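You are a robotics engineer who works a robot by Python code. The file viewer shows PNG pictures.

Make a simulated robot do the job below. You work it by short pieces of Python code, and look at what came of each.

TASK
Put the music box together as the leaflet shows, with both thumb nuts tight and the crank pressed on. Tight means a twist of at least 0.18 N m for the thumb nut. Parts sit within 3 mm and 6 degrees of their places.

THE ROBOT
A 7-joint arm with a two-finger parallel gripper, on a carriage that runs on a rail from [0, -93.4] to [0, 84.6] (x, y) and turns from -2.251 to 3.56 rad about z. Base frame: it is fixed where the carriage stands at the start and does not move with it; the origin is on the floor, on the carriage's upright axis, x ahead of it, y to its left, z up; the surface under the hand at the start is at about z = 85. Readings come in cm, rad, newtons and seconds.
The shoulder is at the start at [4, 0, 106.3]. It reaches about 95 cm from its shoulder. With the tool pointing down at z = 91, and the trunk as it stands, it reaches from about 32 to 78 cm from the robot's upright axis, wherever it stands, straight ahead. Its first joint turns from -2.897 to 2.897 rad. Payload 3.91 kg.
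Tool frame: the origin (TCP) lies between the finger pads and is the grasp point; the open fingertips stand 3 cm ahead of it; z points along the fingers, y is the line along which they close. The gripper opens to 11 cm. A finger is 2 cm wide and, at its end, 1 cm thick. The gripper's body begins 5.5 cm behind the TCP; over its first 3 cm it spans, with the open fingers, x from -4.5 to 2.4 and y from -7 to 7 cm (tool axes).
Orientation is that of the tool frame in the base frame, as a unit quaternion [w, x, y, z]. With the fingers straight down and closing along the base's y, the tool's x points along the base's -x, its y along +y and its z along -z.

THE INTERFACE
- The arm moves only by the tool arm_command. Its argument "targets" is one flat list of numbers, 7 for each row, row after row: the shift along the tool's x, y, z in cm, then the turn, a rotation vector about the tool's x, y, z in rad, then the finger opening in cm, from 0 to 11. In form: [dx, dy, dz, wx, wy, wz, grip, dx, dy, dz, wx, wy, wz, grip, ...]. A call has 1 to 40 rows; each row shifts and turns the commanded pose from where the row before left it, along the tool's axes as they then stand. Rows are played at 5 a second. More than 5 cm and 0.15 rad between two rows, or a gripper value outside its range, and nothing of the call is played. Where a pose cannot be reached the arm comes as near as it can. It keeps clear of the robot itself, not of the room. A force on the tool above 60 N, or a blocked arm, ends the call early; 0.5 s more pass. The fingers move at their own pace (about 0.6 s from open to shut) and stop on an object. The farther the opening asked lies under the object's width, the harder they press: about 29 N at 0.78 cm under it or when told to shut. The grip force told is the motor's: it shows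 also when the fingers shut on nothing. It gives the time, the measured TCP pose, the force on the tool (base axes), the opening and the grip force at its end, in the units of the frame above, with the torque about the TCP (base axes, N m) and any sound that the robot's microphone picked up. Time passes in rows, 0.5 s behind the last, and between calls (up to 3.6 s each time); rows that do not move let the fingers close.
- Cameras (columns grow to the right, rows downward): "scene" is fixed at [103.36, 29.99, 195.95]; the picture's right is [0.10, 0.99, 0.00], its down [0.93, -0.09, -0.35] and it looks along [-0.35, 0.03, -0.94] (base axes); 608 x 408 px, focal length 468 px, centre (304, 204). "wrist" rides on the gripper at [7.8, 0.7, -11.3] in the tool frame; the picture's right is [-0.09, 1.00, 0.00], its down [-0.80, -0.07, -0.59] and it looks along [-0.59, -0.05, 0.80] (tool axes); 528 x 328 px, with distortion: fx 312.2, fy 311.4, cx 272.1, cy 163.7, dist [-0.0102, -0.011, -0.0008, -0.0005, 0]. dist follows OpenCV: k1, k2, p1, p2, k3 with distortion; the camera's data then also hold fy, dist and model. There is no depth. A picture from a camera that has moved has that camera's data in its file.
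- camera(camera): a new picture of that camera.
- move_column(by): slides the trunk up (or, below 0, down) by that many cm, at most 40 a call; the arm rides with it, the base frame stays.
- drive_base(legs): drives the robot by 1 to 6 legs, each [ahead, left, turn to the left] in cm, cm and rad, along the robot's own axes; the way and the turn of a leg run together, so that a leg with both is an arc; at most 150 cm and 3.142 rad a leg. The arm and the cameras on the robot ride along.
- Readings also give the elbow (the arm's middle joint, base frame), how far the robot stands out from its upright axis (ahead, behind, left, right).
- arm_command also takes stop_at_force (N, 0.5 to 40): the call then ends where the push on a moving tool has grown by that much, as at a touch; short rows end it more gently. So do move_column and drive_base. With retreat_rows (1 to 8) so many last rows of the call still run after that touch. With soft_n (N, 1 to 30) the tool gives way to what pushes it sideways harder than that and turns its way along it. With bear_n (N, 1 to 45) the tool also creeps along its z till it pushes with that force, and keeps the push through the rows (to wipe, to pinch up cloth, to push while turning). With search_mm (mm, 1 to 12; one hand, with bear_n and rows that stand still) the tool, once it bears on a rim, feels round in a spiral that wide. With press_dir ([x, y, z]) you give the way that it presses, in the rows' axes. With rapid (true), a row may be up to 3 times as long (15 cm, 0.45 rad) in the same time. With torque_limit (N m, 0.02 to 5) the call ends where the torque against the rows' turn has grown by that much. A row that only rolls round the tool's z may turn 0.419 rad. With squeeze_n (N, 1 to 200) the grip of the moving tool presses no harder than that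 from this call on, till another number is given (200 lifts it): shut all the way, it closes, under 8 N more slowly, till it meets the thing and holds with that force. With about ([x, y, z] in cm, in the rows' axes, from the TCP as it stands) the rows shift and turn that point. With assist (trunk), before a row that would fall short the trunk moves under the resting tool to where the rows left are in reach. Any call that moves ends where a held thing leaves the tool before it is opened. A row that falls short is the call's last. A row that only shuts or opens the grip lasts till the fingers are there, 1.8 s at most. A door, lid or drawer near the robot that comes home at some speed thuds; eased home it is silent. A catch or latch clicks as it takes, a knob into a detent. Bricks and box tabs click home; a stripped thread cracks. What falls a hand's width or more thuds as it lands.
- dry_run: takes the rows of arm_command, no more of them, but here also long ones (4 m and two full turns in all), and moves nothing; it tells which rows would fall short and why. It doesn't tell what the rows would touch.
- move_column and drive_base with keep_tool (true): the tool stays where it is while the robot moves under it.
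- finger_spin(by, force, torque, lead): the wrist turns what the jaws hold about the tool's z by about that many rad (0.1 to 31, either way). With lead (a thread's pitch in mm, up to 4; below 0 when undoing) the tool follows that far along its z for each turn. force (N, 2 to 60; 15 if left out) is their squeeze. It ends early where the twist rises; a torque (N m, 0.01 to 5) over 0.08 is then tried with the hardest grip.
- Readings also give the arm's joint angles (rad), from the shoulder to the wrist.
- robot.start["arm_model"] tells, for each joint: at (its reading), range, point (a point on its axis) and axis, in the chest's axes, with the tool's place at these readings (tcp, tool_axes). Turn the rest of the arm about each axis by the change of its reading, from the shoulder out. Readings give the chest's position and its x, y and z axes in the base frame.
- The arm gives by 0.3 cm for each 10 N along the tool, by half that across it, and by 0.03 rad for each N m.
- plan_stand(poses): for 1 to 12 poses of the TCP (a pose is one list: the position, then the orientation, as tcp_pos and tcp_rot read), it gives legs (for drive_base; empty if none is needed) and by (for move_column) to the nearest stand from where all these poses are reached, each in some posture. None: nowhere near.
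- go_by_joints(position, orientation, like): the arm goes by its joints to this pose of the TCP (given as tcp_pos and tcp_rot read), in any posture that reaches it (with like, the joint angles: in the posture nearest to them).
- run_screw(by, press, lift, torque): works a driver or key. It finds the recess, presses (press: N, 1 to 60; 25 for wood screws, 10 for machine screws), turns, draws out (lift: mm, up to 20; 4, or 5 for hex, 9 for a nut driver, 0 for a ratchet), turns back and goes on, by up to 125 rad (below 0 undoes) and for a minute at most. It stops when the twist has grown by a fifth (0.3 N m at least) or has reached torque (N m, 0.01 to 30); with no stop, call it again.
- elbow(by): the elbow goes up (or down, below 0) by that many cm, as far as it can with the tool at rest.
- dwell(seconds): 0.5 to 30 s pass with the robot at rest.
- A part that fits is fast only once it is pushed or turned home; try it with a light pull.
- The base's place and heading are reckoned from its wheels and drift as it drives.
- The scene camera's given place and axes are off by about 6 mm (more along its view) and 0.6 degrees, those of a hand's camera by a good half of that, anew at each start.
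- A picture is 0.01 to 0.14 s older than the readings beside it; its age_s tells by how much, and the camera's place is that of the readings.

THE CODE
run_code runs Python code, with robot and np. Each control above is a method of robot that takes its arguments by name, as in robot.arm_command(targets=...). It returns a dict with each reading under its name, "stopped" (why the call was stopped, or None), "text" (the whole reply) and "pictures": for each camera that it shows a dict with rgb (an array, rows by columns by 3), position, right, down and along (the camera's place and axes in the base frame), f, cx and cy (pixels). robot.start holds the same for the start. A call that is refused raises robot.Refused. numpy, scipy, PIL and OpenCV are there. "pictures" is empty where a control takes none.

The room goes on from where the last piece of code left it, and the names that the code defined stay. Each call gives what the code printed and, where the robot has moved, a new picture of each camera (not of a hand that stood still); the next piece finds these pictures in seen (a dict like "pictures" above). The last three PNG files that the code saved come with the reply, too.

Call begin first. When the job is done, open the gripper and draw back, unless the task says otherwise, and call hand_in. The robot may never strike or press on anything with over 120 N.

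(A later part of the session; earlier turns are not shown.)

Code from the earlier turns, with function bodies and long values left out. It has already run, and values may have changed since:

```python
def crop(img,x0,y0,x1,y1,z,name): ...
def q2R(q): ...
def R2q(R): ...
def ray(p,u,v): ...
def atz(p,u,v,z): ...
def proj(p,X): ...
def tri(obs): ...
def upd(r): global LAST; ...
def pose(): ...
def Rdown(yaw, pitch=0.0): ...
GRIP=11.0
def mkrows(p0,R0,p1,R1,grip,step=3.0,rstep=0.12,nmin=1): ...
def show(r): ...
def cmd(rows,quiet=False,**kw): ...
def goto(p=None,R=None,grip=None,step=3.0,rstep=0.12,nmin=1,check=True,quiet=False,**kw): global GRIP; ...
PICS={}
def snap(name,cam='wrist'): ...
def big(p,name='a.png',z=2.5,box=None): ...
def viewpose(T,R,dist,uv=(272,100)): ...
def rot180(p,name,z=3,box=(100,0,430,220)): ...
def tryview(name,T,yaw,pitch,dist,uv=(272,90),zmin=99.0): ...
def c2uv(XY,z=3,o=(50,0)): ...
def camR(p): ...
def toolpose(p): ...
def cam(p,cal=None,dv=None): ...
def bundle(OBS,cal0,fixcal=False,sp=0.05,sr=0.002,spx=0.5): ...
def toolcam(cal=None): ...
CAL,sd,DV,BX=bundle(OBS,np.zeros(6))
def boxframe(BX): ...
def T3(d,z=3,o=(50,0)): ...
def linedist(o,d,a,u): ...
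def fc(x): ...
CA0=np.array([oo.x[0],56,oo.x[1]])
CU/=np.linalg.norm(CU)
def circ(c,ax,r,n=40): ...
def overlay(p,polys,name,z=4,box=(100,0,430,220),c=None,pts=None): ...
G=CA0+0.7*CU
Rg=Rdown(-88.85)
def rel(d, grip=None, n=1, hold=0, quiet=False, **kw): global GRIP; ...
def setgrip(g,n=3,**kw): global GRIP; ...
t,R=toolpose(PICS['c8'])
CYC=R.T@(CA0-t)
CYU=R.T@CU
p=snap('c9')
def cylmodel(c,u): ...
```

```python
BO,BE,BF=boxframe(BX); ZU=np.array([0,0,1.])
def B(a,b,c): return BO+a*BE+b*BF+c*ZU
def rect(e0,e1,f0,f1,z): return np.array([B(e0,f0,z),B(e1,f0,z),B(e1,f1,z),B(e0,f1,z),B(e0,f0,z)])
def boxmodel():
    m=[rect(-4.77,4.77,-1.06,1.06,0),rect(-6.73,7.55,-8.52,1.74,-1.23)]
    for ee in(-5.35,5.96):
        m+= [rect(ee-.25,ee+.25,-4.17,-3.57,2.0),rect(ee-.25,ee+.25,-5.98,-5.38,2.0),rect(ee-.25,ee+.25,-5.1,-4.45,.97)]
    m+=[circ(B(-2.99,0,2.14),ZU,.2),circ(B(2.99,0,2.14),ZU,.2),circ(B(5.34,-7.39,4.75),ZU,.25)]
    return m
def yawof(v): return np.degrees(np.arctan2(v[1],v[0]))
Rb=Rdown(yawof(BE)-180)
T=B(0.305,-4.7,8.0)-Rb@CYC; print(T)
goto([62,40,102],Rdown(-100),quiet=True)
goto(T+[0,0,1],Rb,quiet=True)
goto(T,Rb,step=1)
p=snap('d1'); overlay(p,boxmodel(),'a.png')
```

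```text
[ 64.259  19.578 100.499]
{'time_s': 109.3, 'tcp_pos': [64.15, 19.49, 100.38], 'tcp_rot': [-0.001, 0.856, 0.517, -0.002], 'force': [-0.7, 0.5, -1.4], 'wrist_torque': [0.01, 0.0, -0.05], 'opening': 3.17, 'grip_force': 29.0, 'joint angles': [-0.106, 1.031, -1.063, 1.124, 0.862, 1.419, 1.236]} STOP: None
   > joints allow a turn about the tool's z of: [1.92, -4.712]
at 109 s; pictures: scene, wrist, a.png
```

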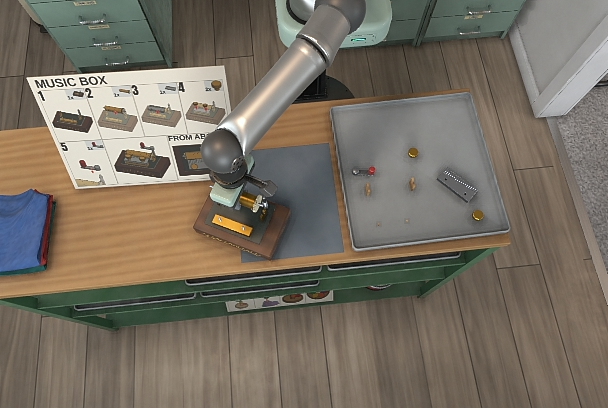

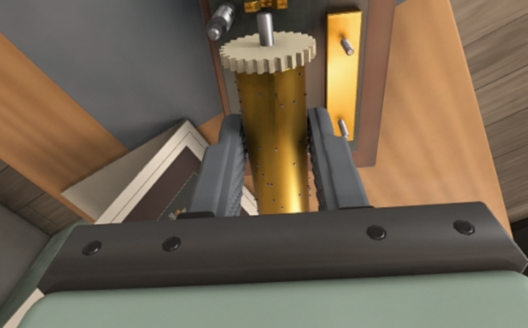

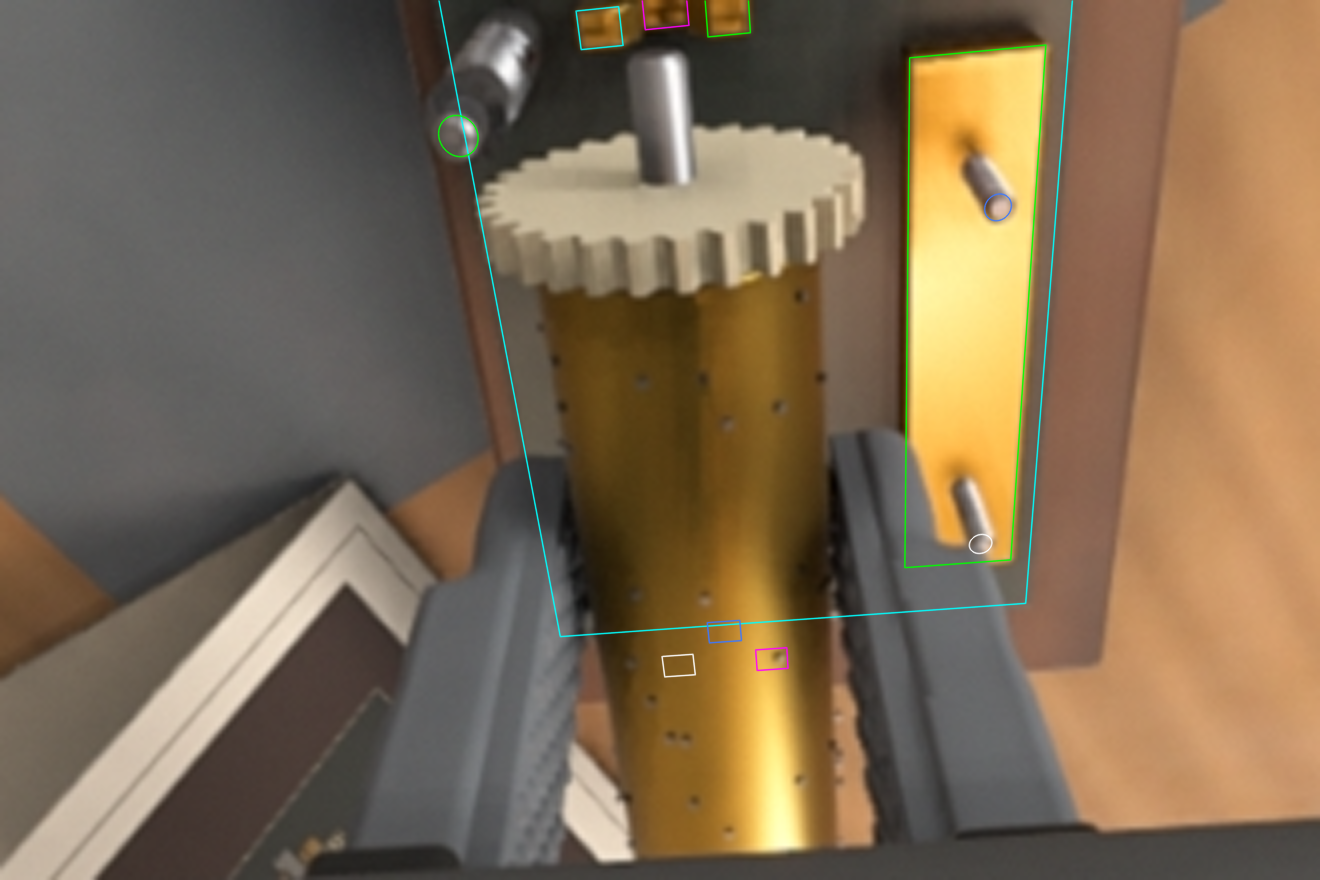

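```python
def inB(X): X=np.array(X)-BO; return np.stack([X@BE,X@BF,X@ZU],-1)
def cylstate(p):
    t,R=toolpose(p); c=t+R@CYC; u=R@CYU
    print('centre',inB(c),'L',inB(c-5.65*u),'R',inB(c+5.65*u),' by tcp_pos:',inB(pose()[0]+pose()[1]@CYC)); return inB(c)
def fine(p,pt,target,Rt=None,n=2,hold=0,**kw):
    # move so that the tool-fixed point pt comes to target (base), from the camera-derived pose
    t,R=toolpose(p); Rt=R if Rt is None else Rt
    rows=mkrows(t,R,np.array(target)-Rt@pt,Rt,GRIP,nmin=n)+[[0,0,0,0,0,0,GRIP]]*hold
    return cmd(rows,**kw)
cylstate(p)
fine(p,CYC,B(0.305,-4.62,5.0),Rb,n=5,stop_at_force=3)
p=snap('d2'); cylstate(p); overlay(p,boxmodel(),'a.png')
fine(p,CYC,B(0.305,-4.68,3.1),Rb,n=5,stop_at_force=3)
p=snap('d3'); cylstate(p); overlay(p,boxmodel(),'b.png',z=6,box=(170,0,380,130))
```

```text
centre [ 0.224 -4.645  7.998] L [-5.426 -4.664  7.997] R [ 5.874 -4.627  7.999]  by tcp_pos: [ 0.172 -4.77   7.882]
{'time_s': 110.9, 'tcp_pos': [64.49, 19.68, 97.42], 'tcp_rot': [-0.002, 0.854, 0.521, 0.001], 'force': [-0.4, -0.7, -2.3], 'wrist_torque': [0.01, -0.01, 0.0], 'opening': 3.17, 'grip_force': 28.6, 'joint angles': [-0.119, 1.073, -1.065, 1.157, 0.901, 1.375, 1.204]} STOP: None
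   > joints allow a turn about the tool's z of: [1.92, -5.061]
centre [ 0.264 -4.663  4.865] L [-5.386 -4.631  4.863] R [ 5.914 -4.695  4.867]  by tcp_pos: [ 0.51  -4.546  4.918]
{'time_s': 112.3, 'tcp_pos': [64.31, 19.72, 95.69], 'tcp_rot': [0.0, 0.855, 0.519, 0.003], 'force': [-0.4, -0.6, -1.8], 'wrist_torque': [-0.02, 0.0, 0.0], 'opening': 3.17, 'grip_force': 29.4, 'joint angles': [-0.122, 1.086, -1.051, 1.185, 0.915, 1.335, 1.199]} STOP: None
   > joints allow a turn about the tool's z of: [1.92, -5.061]
centre [ 0.398 -4.605  3.277] L [-5.252 -4.619  3.251] R [ 6.048 -4.59   3.302]  by tcp_pos: [ 0.465 -4.716  3.188]
at 112 s; pictures: scene, wrist, a.png, b.png
```

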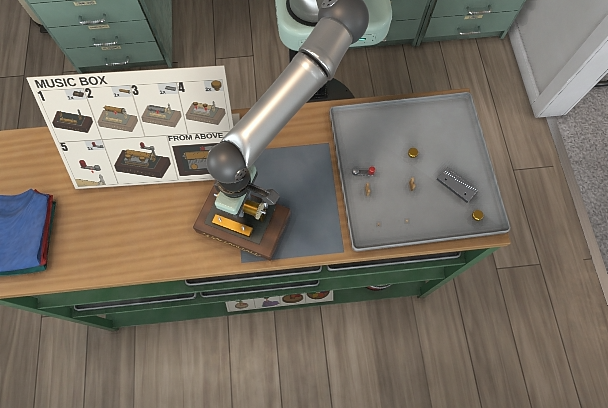

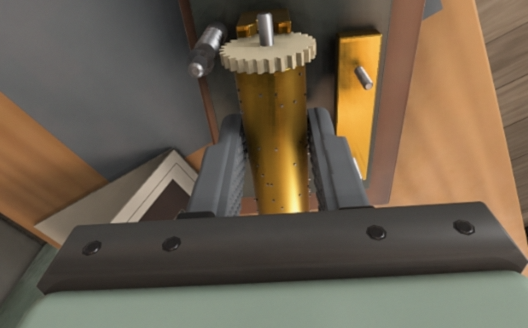

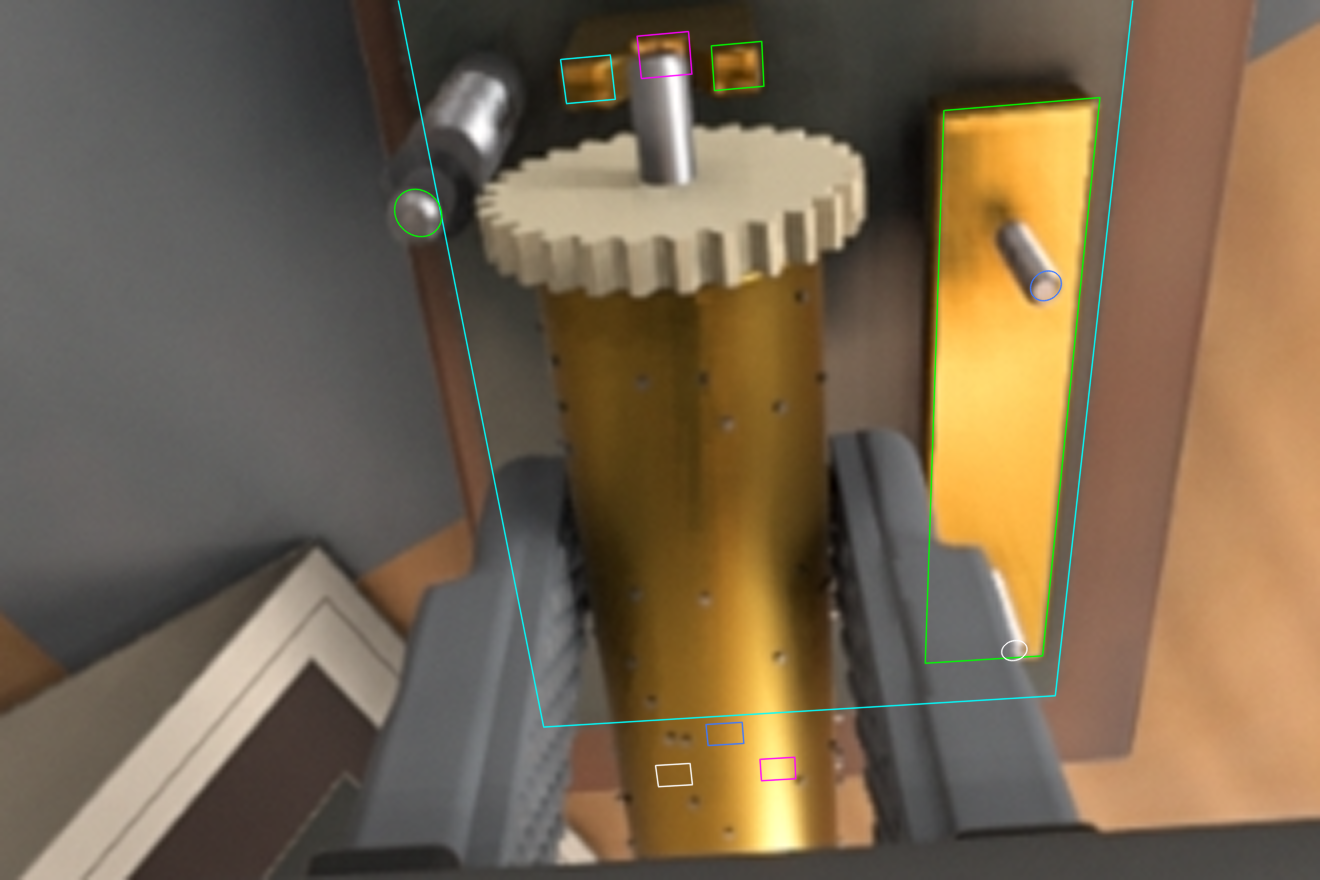

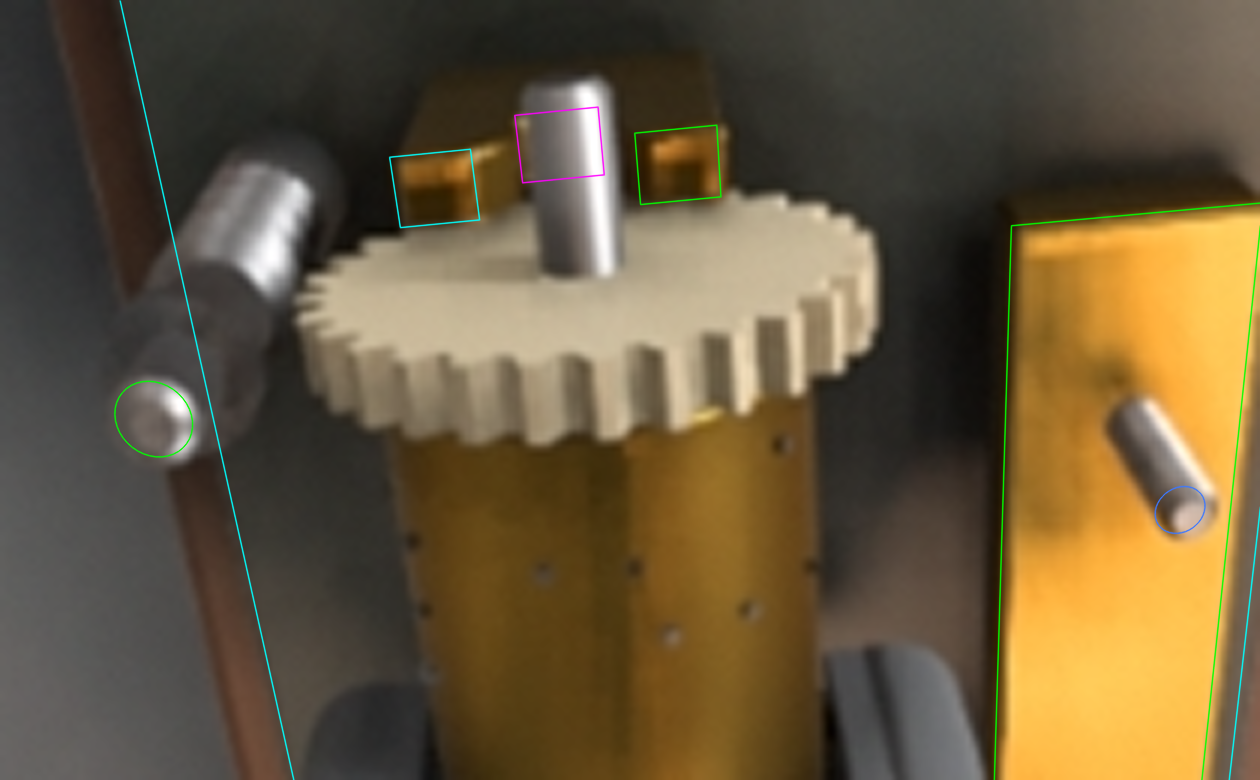

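```python
rel(-0.09*BE-0.1*BF-0.5*ZU,n=2,stop_at_force=3)
p=snap('d4'); cylstate(p)
r=rel(-1.9*ZU,n=12,stop_at_force=3)
p=snap('d5'); cylstate(p); overlay(p,boxmodel(),'b.png',z=6,box=(170,0,380,130))
print(robot.dwell(seconds=1)['text'])
```

```text
{'time_s': 113.0, 'tcp_pos': [64.3, 19.59, 95.14], 'tcp_rot': [0.0, 0.855, 0.518, 0.003], 'force': [0.3, -0.7, -1.5], 'wrist_torque': [0.02, -0.01, -0.03], 'opening': 3.17, 'grip_force': 28.7, 'joint angles': [-0.122, 1.089, -1.045, 1.192, 0.918, 1.326, 1.194]} STOP: None
   > joints allow a turn about the tool's z of: [1.92, -5.061]
centre [ 0.24  -4.739  2.762] L [-5.41  -4.76   2.741] R [ 5.89  -4.718  2.784]  by tcp_pos: [ 0.345 -4.666  2.638]
{'time_s': 115.8, 'tcp_pos': [64.21, 19.76, 93.69], 'tcp_rot': [0.001, 0.855, 0.518, 0.002], 'force': [0.2, -0.4, -0.7], 'wrist_torque': [-0.1, 0.05, 0.02], 'opening': 3.17, 'grip_force': 28.8, 'joint angles': [-0.122, 1.103, -1.033, 1.206, 0.923, 1.299, 1.19]} STOP: stopped in row 12: the force on the tool changed by as much as was asked; the commanded pose now lies on the row's line, as far along as the tool got
   > joints allow a turn about the tool's z of: [1.92, -5.061]
   > stopped in row 12: the force on the tool changed by as much as was asked; the commanded pose now lies on the row's line, as far along as the tool got
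centre [ 0.313 -4.75   1.209] L [-5.337 -4.765  1.2  ] R [ 5.963 -4.734  1.219]  by tcp_pos: [ 0.449 -4.823  1.19 ]
time_s: 116.8
tcp_pos: [64.21, 19.76, 93.69]
tcp_rot: [0.001, 0.855, 0.518, 0.002]
force: [0.1, 0.9, -0.2]
mean force: [-0.02, 0.27, -0.01]
wrist_torque: [-0.13, 0.06, 0.0]
opening: 3.17
grip_force: 29.5
joint angles: [-0.122, 1.103, -1.033, 1.206, 0.923, 1.299, 1.19]
elbow: [39.07, 44.28, 121.69]
trunk travel left (down, up): [-50.8, 8.2]
robot x, y, heading: [0.02, 43.56, -0.005]
stands out: [70.8, 20.9, 62.0, 158.0]
chest position: [0.03, 43.52, 106.32]
chest axes: [[1.0, -0.0016, 0.0], [0.0016, 1.0, 0.0], [0.0, 0.0, 1.0]]
at 117 s; pictures: scene, wrist, b.png
```

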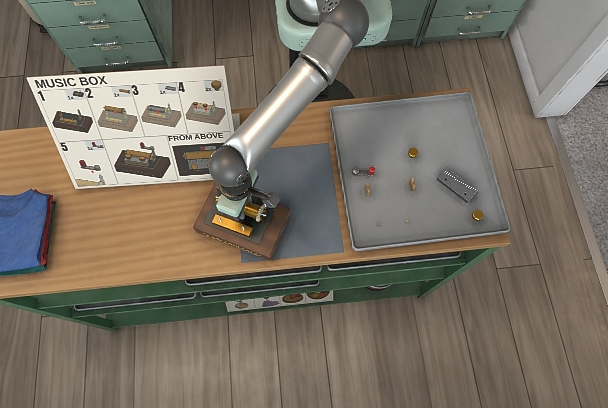

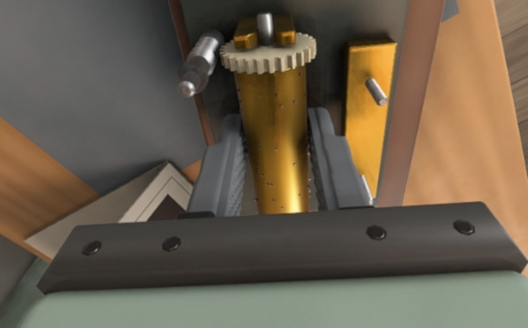

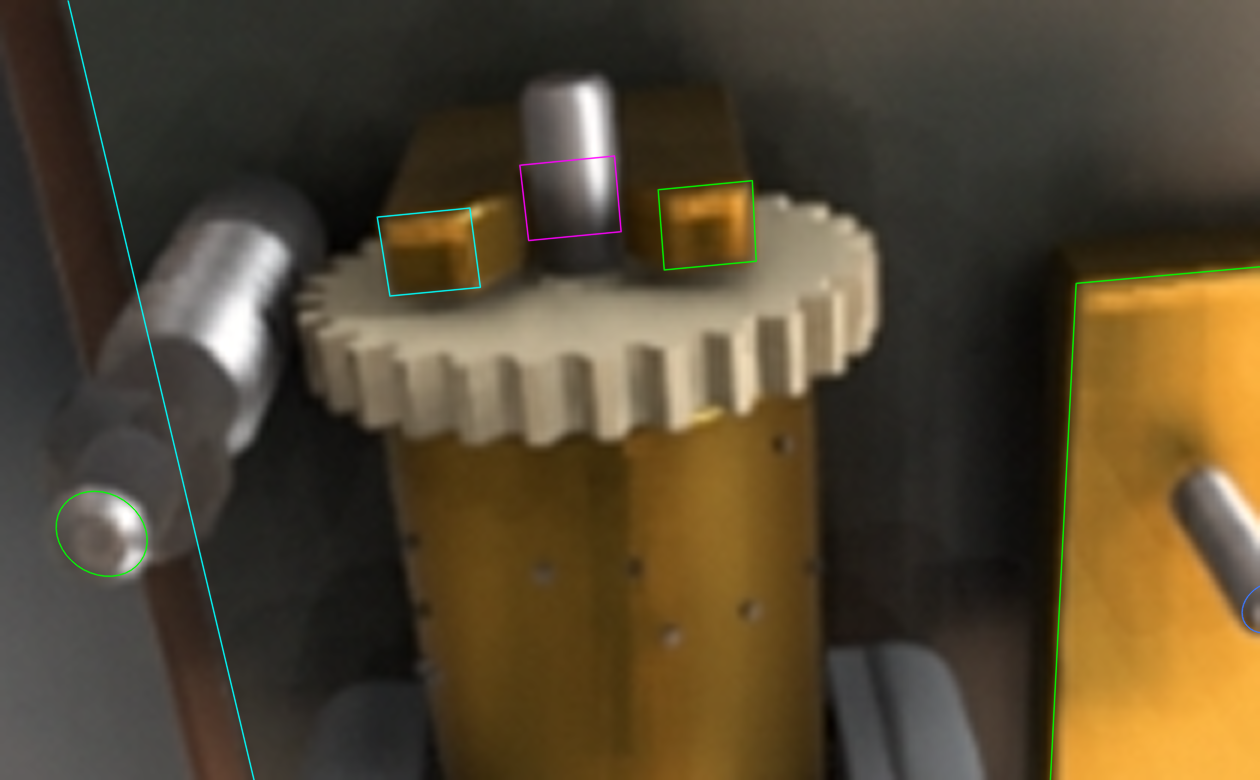

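```python
r=rel(-0.2*ZU,n=4,hold=4)
p=snap('d6'); cylstate(p)
rel(0.12*ZU,n=1,hold=2)
setgrip(4.2,n=4)
rel([0,0,7],n=5)
setgrip(11,n=3,quiet=True)
p=snap('d7'); overlay(p,boxmodel()[:2]+cylmodel(B(.305,-4.78,1.2),BE),'a.png')
```

```text
{'time_s': 118.5, 'tcp_pos': [64.21, 19.75, 93.68], 'tcp_rot': [0.001, 0.855, 0.518, 0.001], 'force': [-3.0, 1.1, 1.3], 'wrist_torque': [-0.04, 0.12, 0.06], 'opening': 3.17, 'grip_force': 29.2, 'joint angles': [-0.12, 1.105, -1.031, 1.201, 0.922, 1.302, 1.19]} STOP: None
   > mean force: [-2.76, 1.31, 1.89]
   > joints allow a turn about the tool's z of: [1.92, -5.061]
centre [ 0.314 -4.742  1.209] L [-5.335 -4.752  1.199] R [ 5.964 -4.732  1.219]  by tcp_pos: [ 0.437 -4.82   1.181]
{'time_s': 119.2, 'tcp_pos': [64.21, 19.76, 93.69], 'tcp_rot': [0.001, 0.855, 0.518, 0.002], 'force': [-0.7, -0.1, 0.4], 'wrist_torque': [-0.11, 0.05, 0.02], 'opening': 3.17, 'grip_force': 29.4, 'joint angles': [-0.122, 1.103, -1.031, 1.206, 0.923, 1.299, 1.189]} STOP: None
   > mean force: [-0.46, 0.18, 0.79]
   > joints allow a turn about the tool's z of: [1.92, -5.061]
{'time_s': 121.0, 'tcp_pos': [64.26, 19.91, 93.74], 'tcp_rot': [0.001, 0.855, 0.518, 0.002], 'force': [-0.3, -0.3, 0.1], 'wrist_torque': [0.0, 0.01, -0.01], 'opening': 4.17, 'grip_force': 0.1, 'joint angles': [-0.124, 1.103, -1.031, 1.208, 0.923, 1.297, 1.19]} STOP: None
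   > mean force: [-0.07, 0.02, 0.22]
   > joints allow a turn about the tool's z of: [1.92, -5.061]
{'time_s': 122.5, 'tcp_pos': [64.29, 19.79, 100.68], 'tcp_rot': [0.001, 0.855, 0.518, 0.002], 'force': [-1.0, 0.3, 0.0], 'wrist_torque': [0.01, 0.02, -0.01], 'opening': 4.17, 'grip_force': 0.0, 'joint angles': [-0.112, 1.025, -1.058, 1.131, 0.857, 1.408, 1.236]} STOP: None
   > joints allow a turn about the tool's z of: [1.92, -4.712]
at 124 s; pictures: scene, wrist, a.png
```

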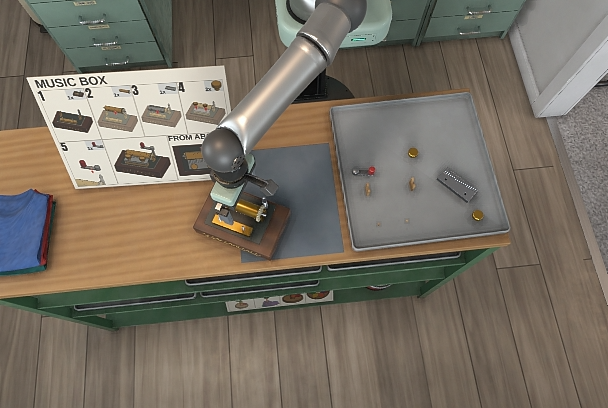

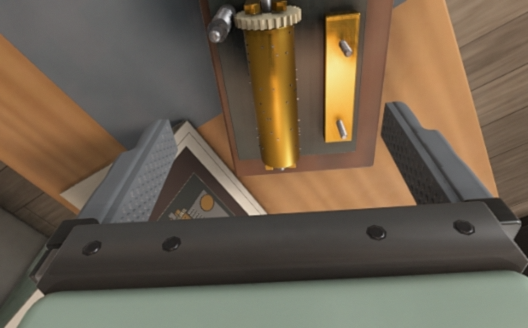

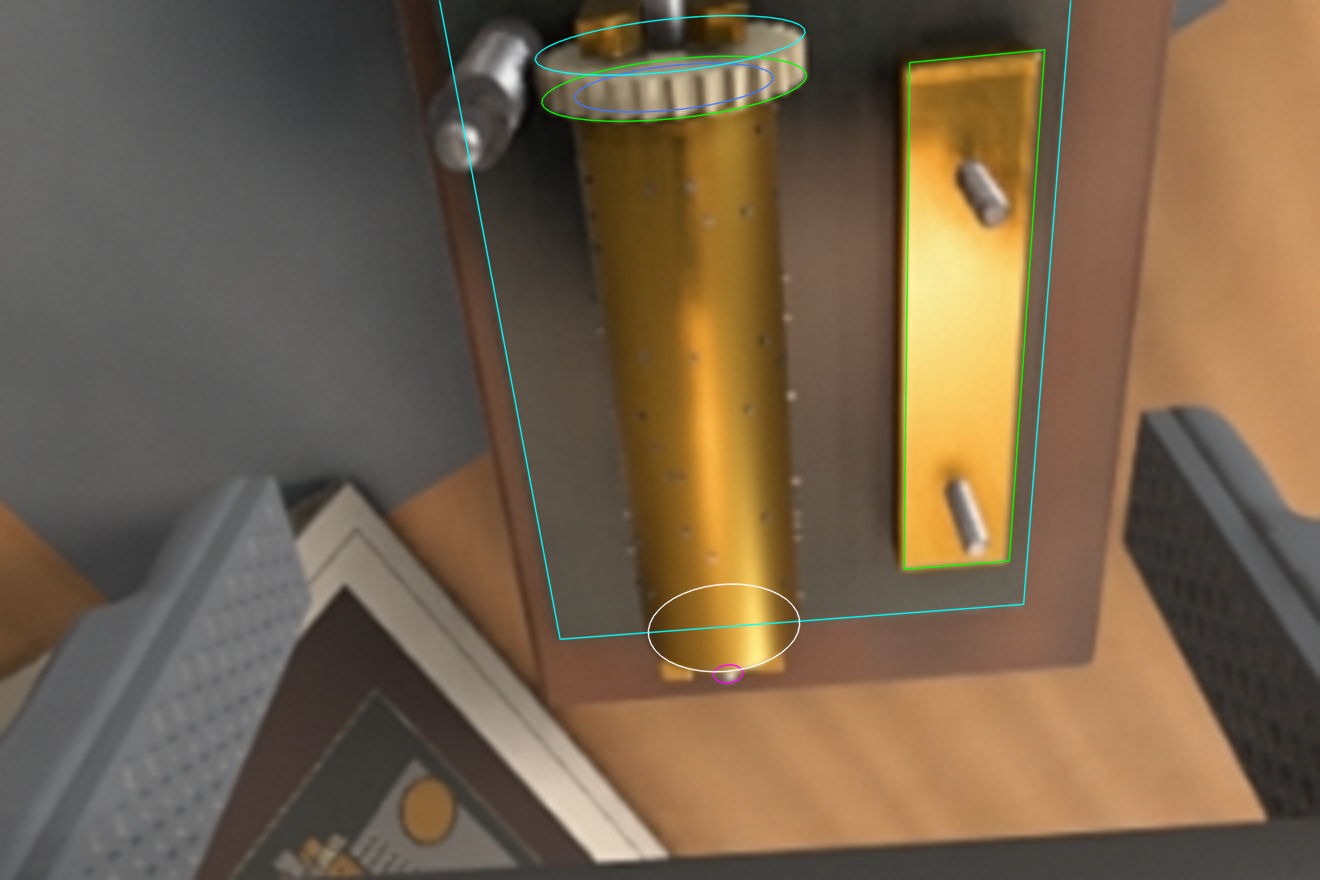

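```python
goto([63,19,102],Rdown(-30),quiet=True)
p=tryview('d8',B(-1,-4,1),40,0,24,(272,100)); overlay(p,boxmodel()[:2]+cylmodel(B(.305,-4.78,1.2),BE),'a.png')
goto([60,40,104],Rdown(0),quiet=True)
CB=(61.5,73.3,86)
goto([58,70,101],Rdown(-20),quiet=True)
p=tryview('k1',CB,-50,0,24,(272,100),zmin=95); big(p,'b.png',3,(50,0,490,220))
p=tryview('k2',CB,-140,0,24,(272,100),zmin=95); big(p,'c.png',3,(50,0,490,220))
```

```text
d8 [ 62.193  16.151 101.912]
k1 [60.152 75.128 96.47 ]
k2 [63.328 74.648 96.47 ]
at 140 s; pictures: scene, wrist, a.png, b.png, c.png
```

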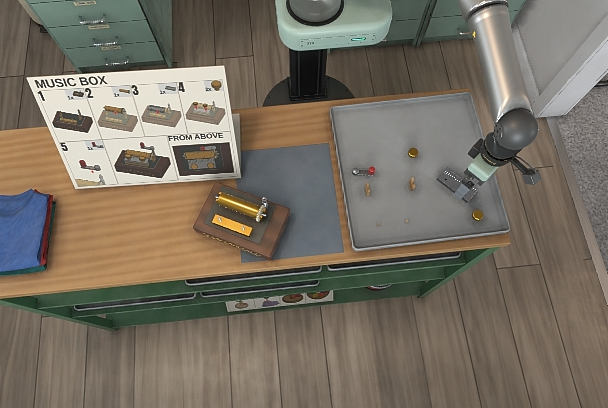

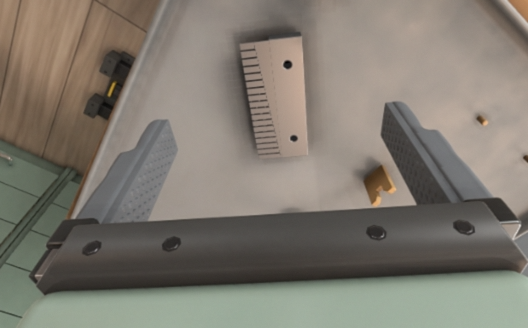

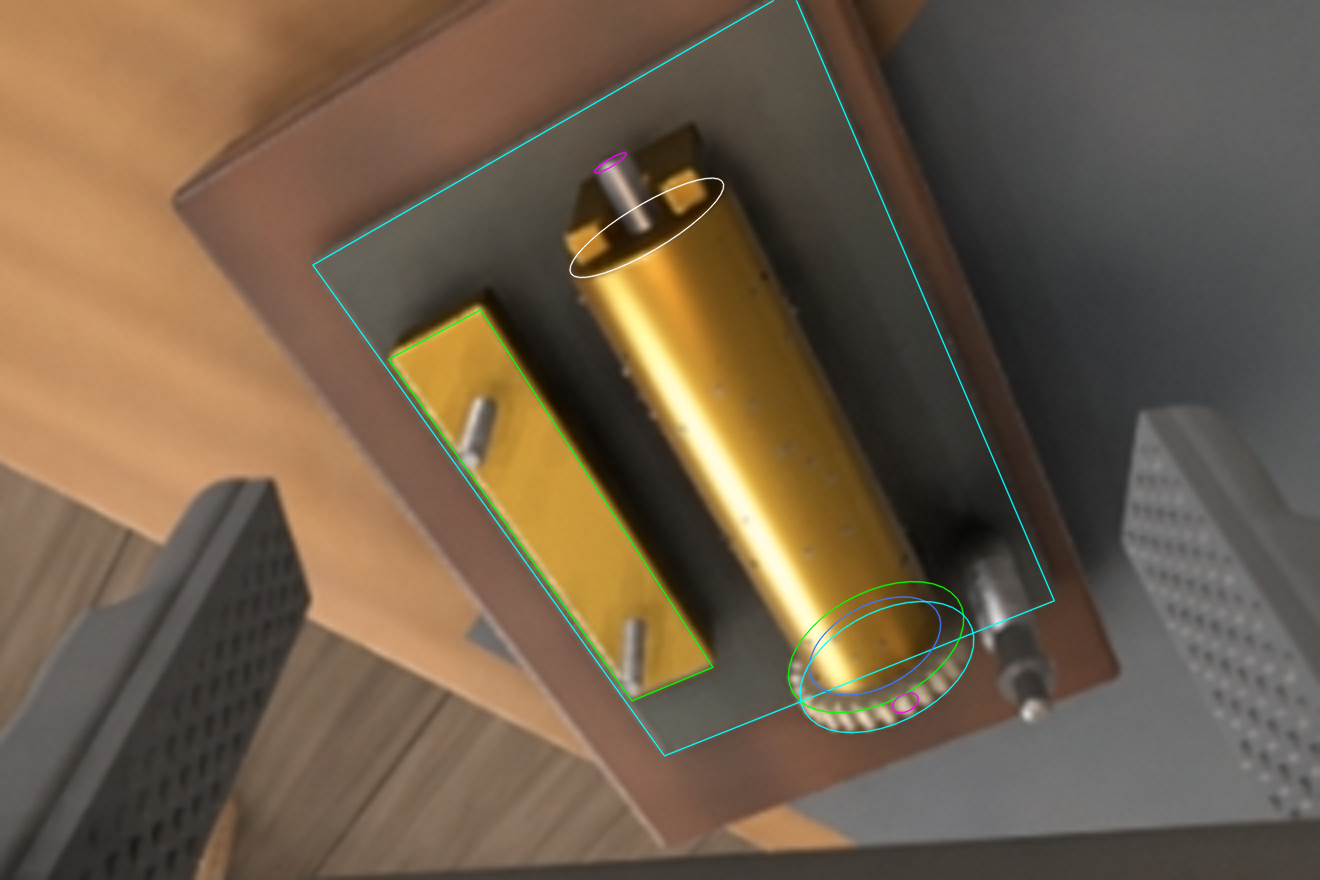

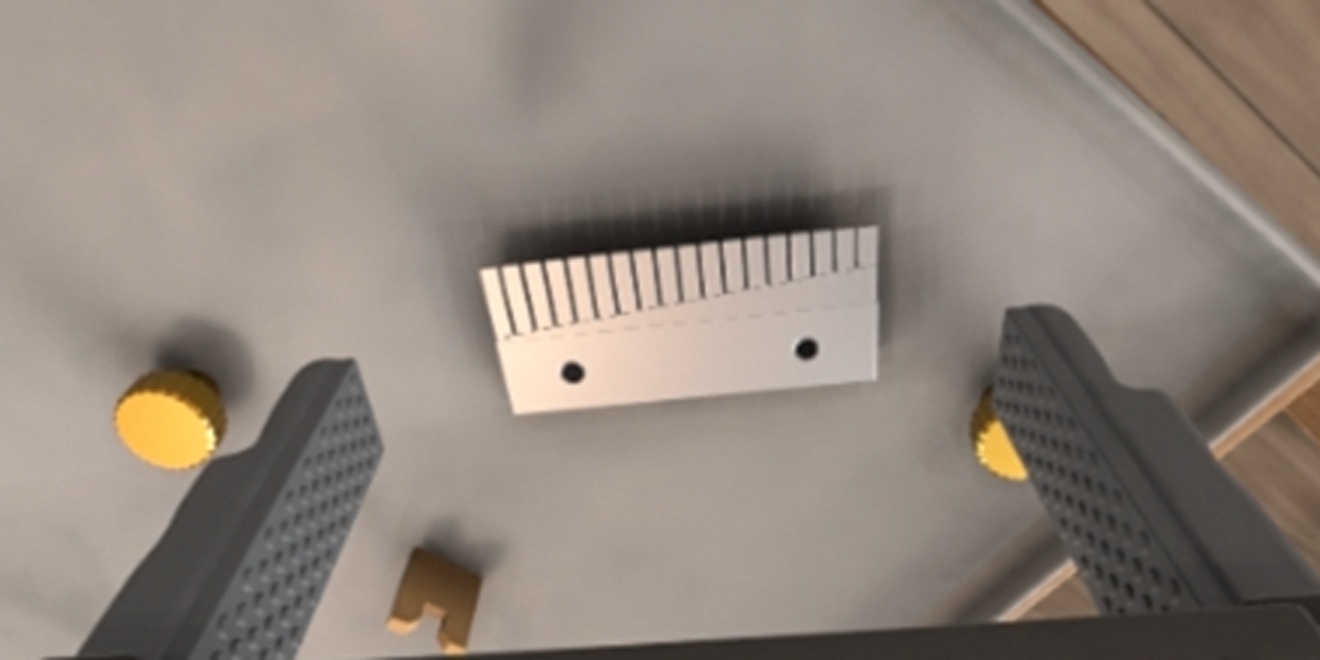

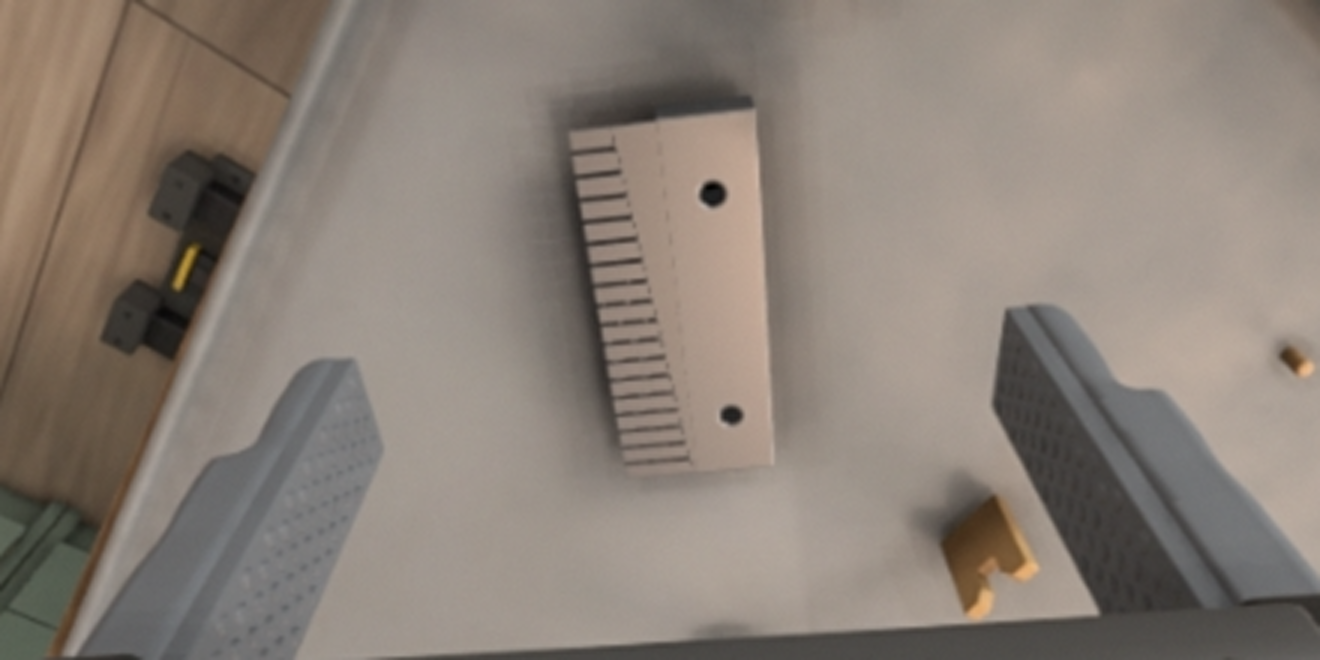

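```python
goto(None,Rdown(-50),quiet=True)
p=tryview('k3',CB,40,0,24,(272,100),zmin=95); big(p,'a.png',3,(50,0,490,220))
p=tryview('k4',CB,125,-10,24,(272,100),zmin=95); big(p,'b.png',3,(50,0,490,220))
```

```text
k3 [59.672 71.952 96.47 ]
k4 [63.707 69.9   95.918]
at 150 s; pictures: scene, wrist, a.png, b.png
```

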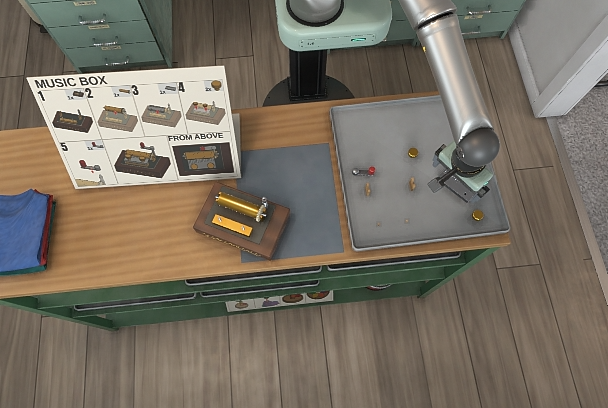

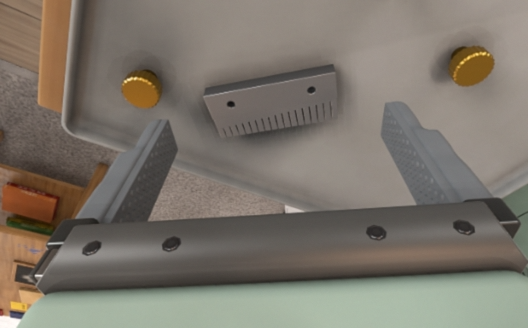

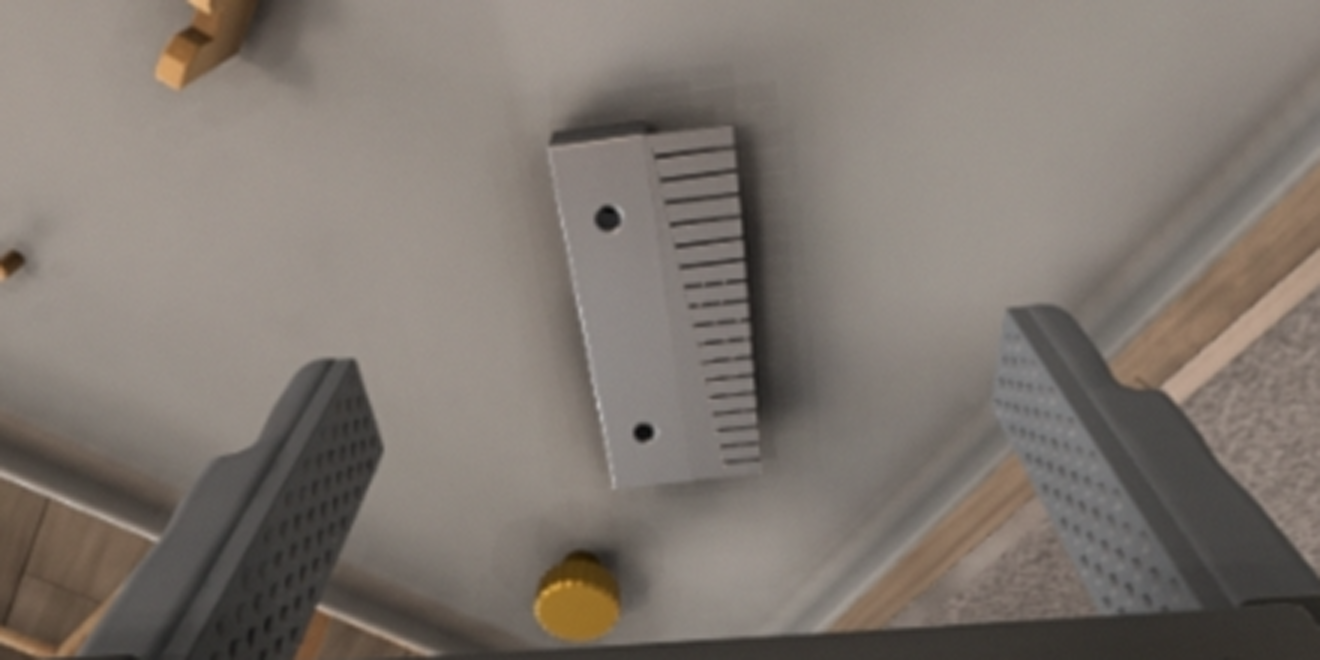

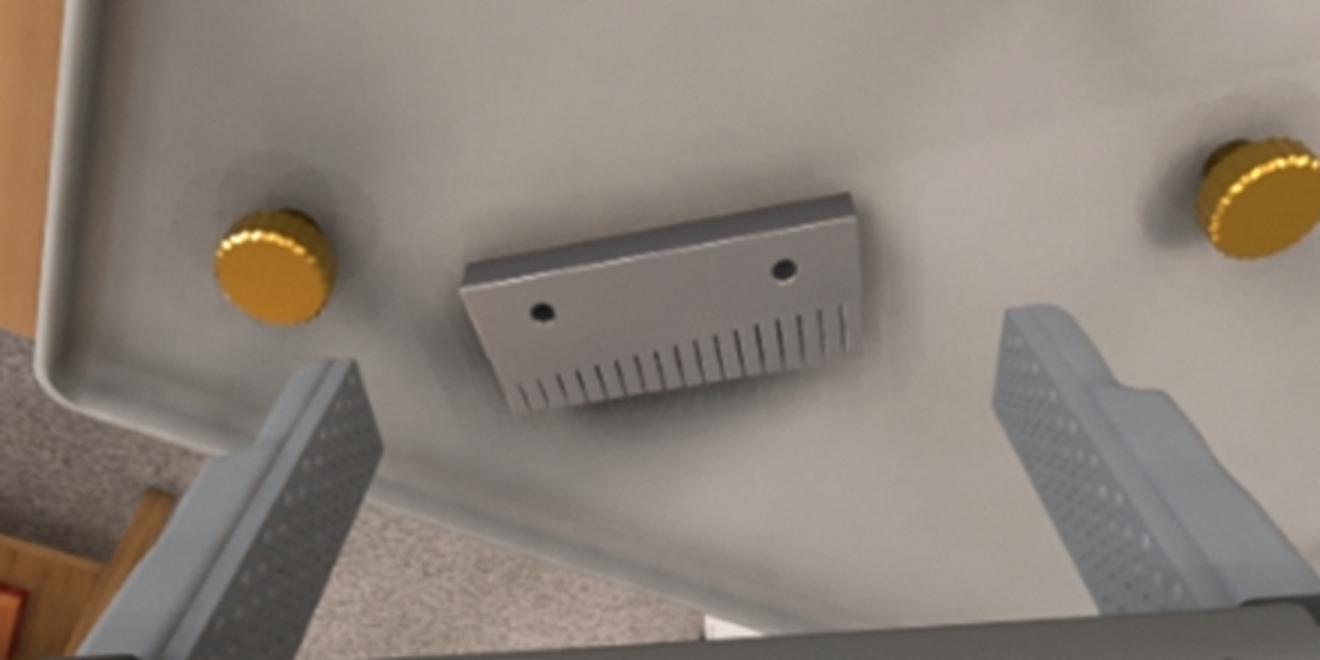

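```python
AK={'k1':dict(HL=(572.5,372.5),HR=(806,348),TL=(480,270),TR=(879,225),KL=(514,414),KR=(877,379),N1=(165,430)),
'k2':dict(HR=(712,194),HL=(732,415),TR=(569,132),TL=(625,474),KR=(755,110),KL=(773,464),UR=(752,96)),
'k3':dict(HL=(608,218),HR=(644,432),KL=(549,147),KR=(614,488),TL=(733,126),TR=(760,473),N2=(577,613),UL=(553,132)),
'k4':dict(HR=(542,313),HL=(784,270),KR=(460,289),KL=(857,214),TR=(515,415),TL=(861,352),N2=(273,281),N1=(1268,208),UR=(466,265),UL=(850,193))}
OK={k:{n:c2uv(xy) for n,xy in d.items()} for k,d in AK.items()}
_,_,dvk,KX=bundle(OK,CAL,fixcal=True)
for k,v in KX.items(): print(k,v)
KO=(KX['HL']+KX['HR'])/2; KE=(KX['KR']+KX['TR']+KX['HR']-KX['KL']-KX['TL']-KX['HL']); KE[2]=0; KE/=np.linalg.norm(KE); KF=np.array([KE[1],-KE[0],0])
print(KO,yawof(KE))
for k,v in KX.items(): print(k,np.array([(v-KO)@KE,(v-KO)@KF,(v-KO)[2]]))
```

```text
rms px 0.23751825754474915
HL [60.195 70.484 86.576]
HR [64.664 74.471 86.569]
KL [59.575 68.512 86.508]
KR [66.695 74.818 86.589]
N1 [52.259 63.498 87.437]
N2 [70.586 76.002 87.594]
TL [56.915 71.625 86.468]
TR [63.952 77.885 86.613]
UL [59.558 68.508 85.5  ]
UR [66.701 74.83  85.515]
[62.43  72.477 86.573] 41.62943490816591
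HL [-2.994  0.006  0.003]
HR [ 2.994 -0.006 -0.003]
KL [-4.768  1.068 -0.065]
KR [4.743 1.084 0.016]
N1 [-13.567  -0.044   0.864]
N2 [8.438 2.784 1.021]
TL [-4.688 -3.027 -0.105]
TR [ 4.73  -3.031  0.04 ]
UL [-4.783  1.06  -1.073]
UR [ 4.755  1.079 -1.058]
at 150 s; pictures: none, as the robot has not moved
```

```python
def combmodel(o,e,f):
    z=np.cross(f,e)
    P=lambda a,b,c:o+a*e+b*f+c*z
    return [np.array([P(-4.75,1.07,0),P(4.75,1.07,0),P(4.73,-3.03,0),P(-4.73,-3.03,0),P(-4.75,1.07,0)]),circ(P(-3,0,0),z,.3),circ(P(3,0,0),z,.3)]
KO[2]=86.55
Rk=Rdown(yawof(KE)-90)
goto([62,72,98],Rdown(40),quiet=True)
G=KO-Rk@np.array([0.05,0.06,0])
goto([G[0],G[1],96],Rk,quiet=True)
goto([G[0],G[1],90.6],Rk,step=1.5)
p=snap('k5'); t,R=toolpose(p); print(R.T@(KO-t),R.T@KE)
overlay(p,combmodel(KO,KE,KF),'a.png')
```

```text
{'time_s': 157.9, 'tcp_pos': [62.57, 72.43, 90.54], 'tcp_rot': [0.0, 0.411, 0.912, 0.001], 'force': [0.3, 0.4, -1.0], 'wrist_torque': [0.04, -0.03, -0.01], 'opening': 10.99, 'grip_force': 0.1, 'joint angles': [-0.866, 1.065, -0.801, 1.197, 0.752, 1.169, 0.897]} STOP: None
   > joints allow a turn about the tool's z of: [2.269, -4.712]
[0.16  0.05  3.951] [0.003 1.    0.001]
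at 158 s; pictures: scene, wrist, a.png
```

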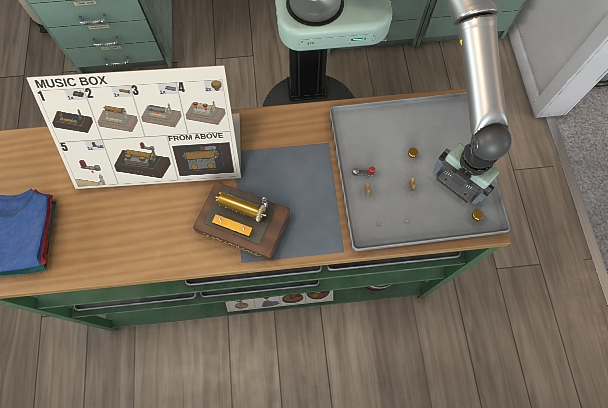

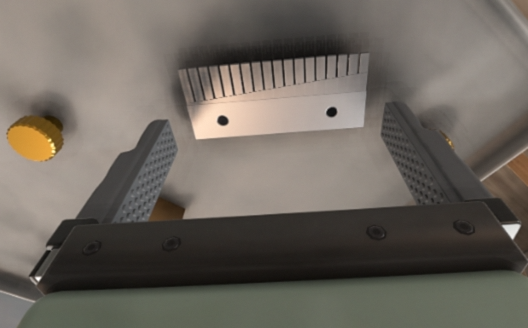

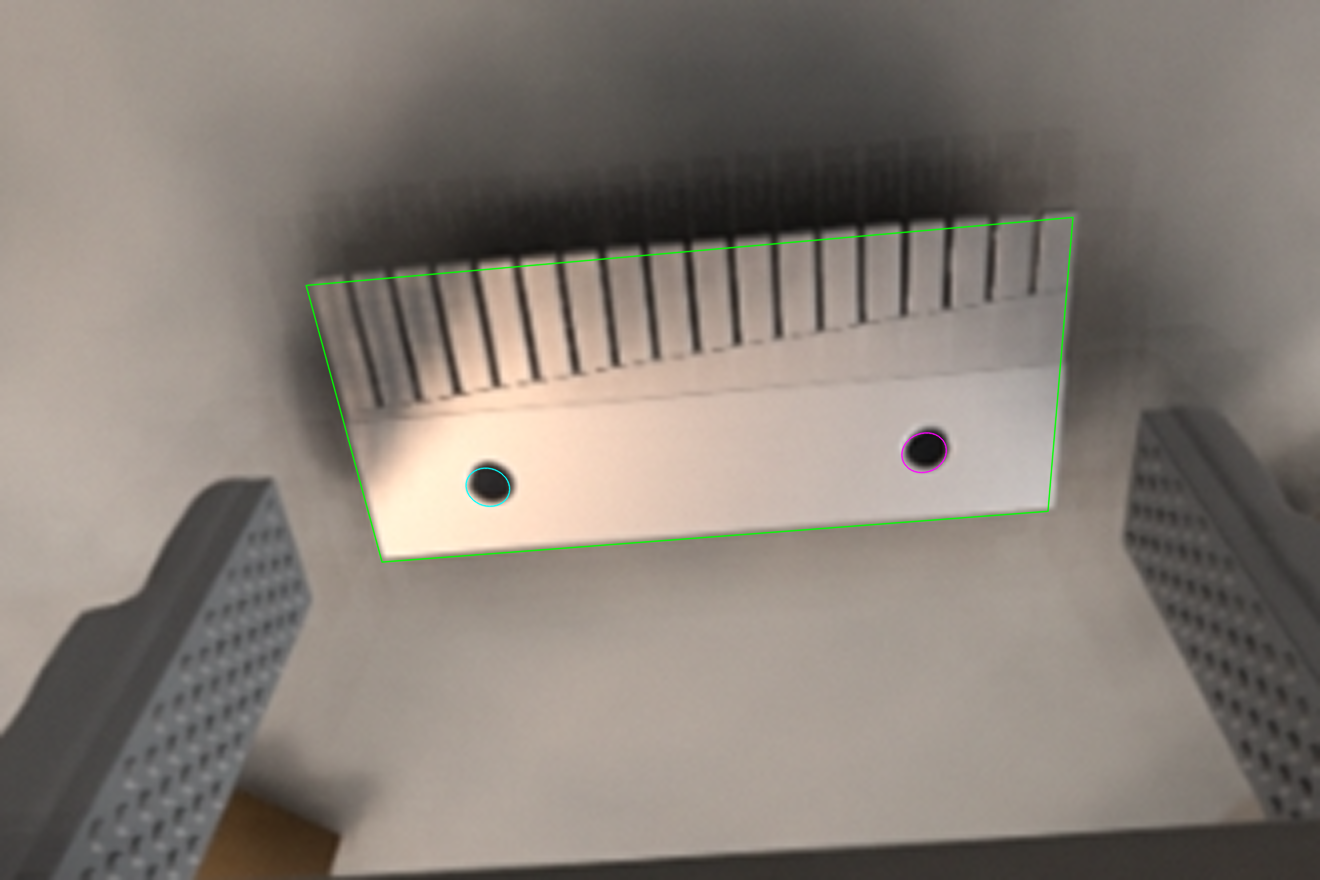

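```python
rel(-0.12*KF+[0,0,-1.5],n=3,stop_at_force=3)
r=rel([0,0,-1.1],n=10,stop_at_force=2.5)
p=snap('k6'); t,R=toolpose(p); print(t,R.T@(KO-t),R.T@KE)
```

```text
{'time_s': 158.9, 'tcp_pos': [62.49, 72.47, 89.08], 'tcp_rot': [0.0, 0.411, 0.912, 0.002], 'force': [-0.7, 0.2, 0.7], 'wrist_torque': [-0.01, 0.0, -0.02], 'opening': 10.99, 'grip_force': 0.1, 'joint angles': [-0.864, 1.08, -0.789, 1.206, 0.759, 1.145, 0.894]} STOP: None
   > joints allow a turn about the tool's z of: [2.269, -4.712]
{'time_s': 161.0, 'tcp_pos': [62.41, 72.43, 88.61], 'tcp_rot': [0.0, 0.411, 0.912, 0.001], 'force': [1.0, 0.5, 0.1], 'wrist_torque': [0.01, 0.0, 0.02], 'opening': 10.99, 'grip_force': 0.1, 'joint angles': [-0.862, 1.087, -0.784, 1.206, 0.761, 1.136, 0.892]} STOP: stopped in row 8: the force on the tool changed by as much as was asked; the commanded pose now lies on the row's line, as far along as the tool got
   > joints allow a turn about the tool's z of: [2.269, -4.712]
   > stopped in row 8: the force on the tool changed by as much as was asked; the commanded pose now lies on the row's line, as far along as the tool got
[62.477 72.226 88.575] [0.222 0.125 2.025] [0.002 1.    0.003]
at 161 s; pictures: scene, wrist
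```

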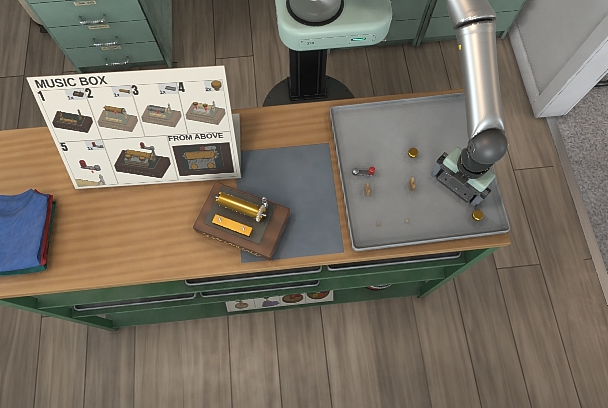

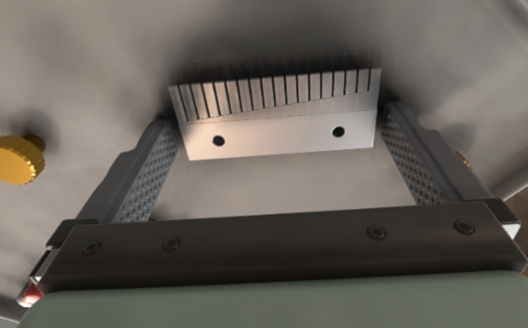

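```python
rel([0,0,0.15],n=1,quiet=True)
setgrip(0,n=6,squeeze_n=30)
p=snap('k7'); t,R=toolpose(p); KOT=R.T@(KO-t); print(KOT)
rel([0,0,1.5],n=3,quiet=True)
rel([0,0,10],n=5,hold=3)
p=snap('k8')
big(PICS['k7'],'a.png',4,(100,0,430,220))
big(p,'b.png',4,(100,0,430,220))
```

```text
{'time_s': 163.1, 'tcp_pos': [62.31, 72.45, 88.68], 'tcp_rot': [0.0, 0.411, 0.912, 0.002], 'force': [0.7, -0.3, 0.0], 'wrist_torque': [-0.04, 0.04, 0.02], 'opening': 9.57, 'grip_force': 28.9, 'joint angles': [-0.862, 1.086, -0.784, 1.208, 0.759, 1.136, 0.894]} STOP: None
   > mean force: [-0.13, 0.17, 0.13]
   > joints allow a turn about the tool's z of: [2.269, -4.712]
[0.055 0.127 1.928]
{'time_s': 165.8, 'tcp_pos': [62.37, 72.45, 100.17], 'tcp_rot': [0.0, 0.411, 0.912, 0.001], 'force': [0.5, -0.4, -2.0], 'wrist_torque': [-0.04, -0.03, 0.0], 'opening': 9.57, 'grip_force': 29.1, 'joint angles': [-0.862, 0.948, -0.824, 1.121, 0.661, 1.325, 0.958]} STOP: None
   > mean force: [-0.15, -0.06, -1.89]
   > joints allow a turn about the tool's z of: [2.269, -4.363]
at 166 s; pictures: scene, wrist, a.png, b.png
```

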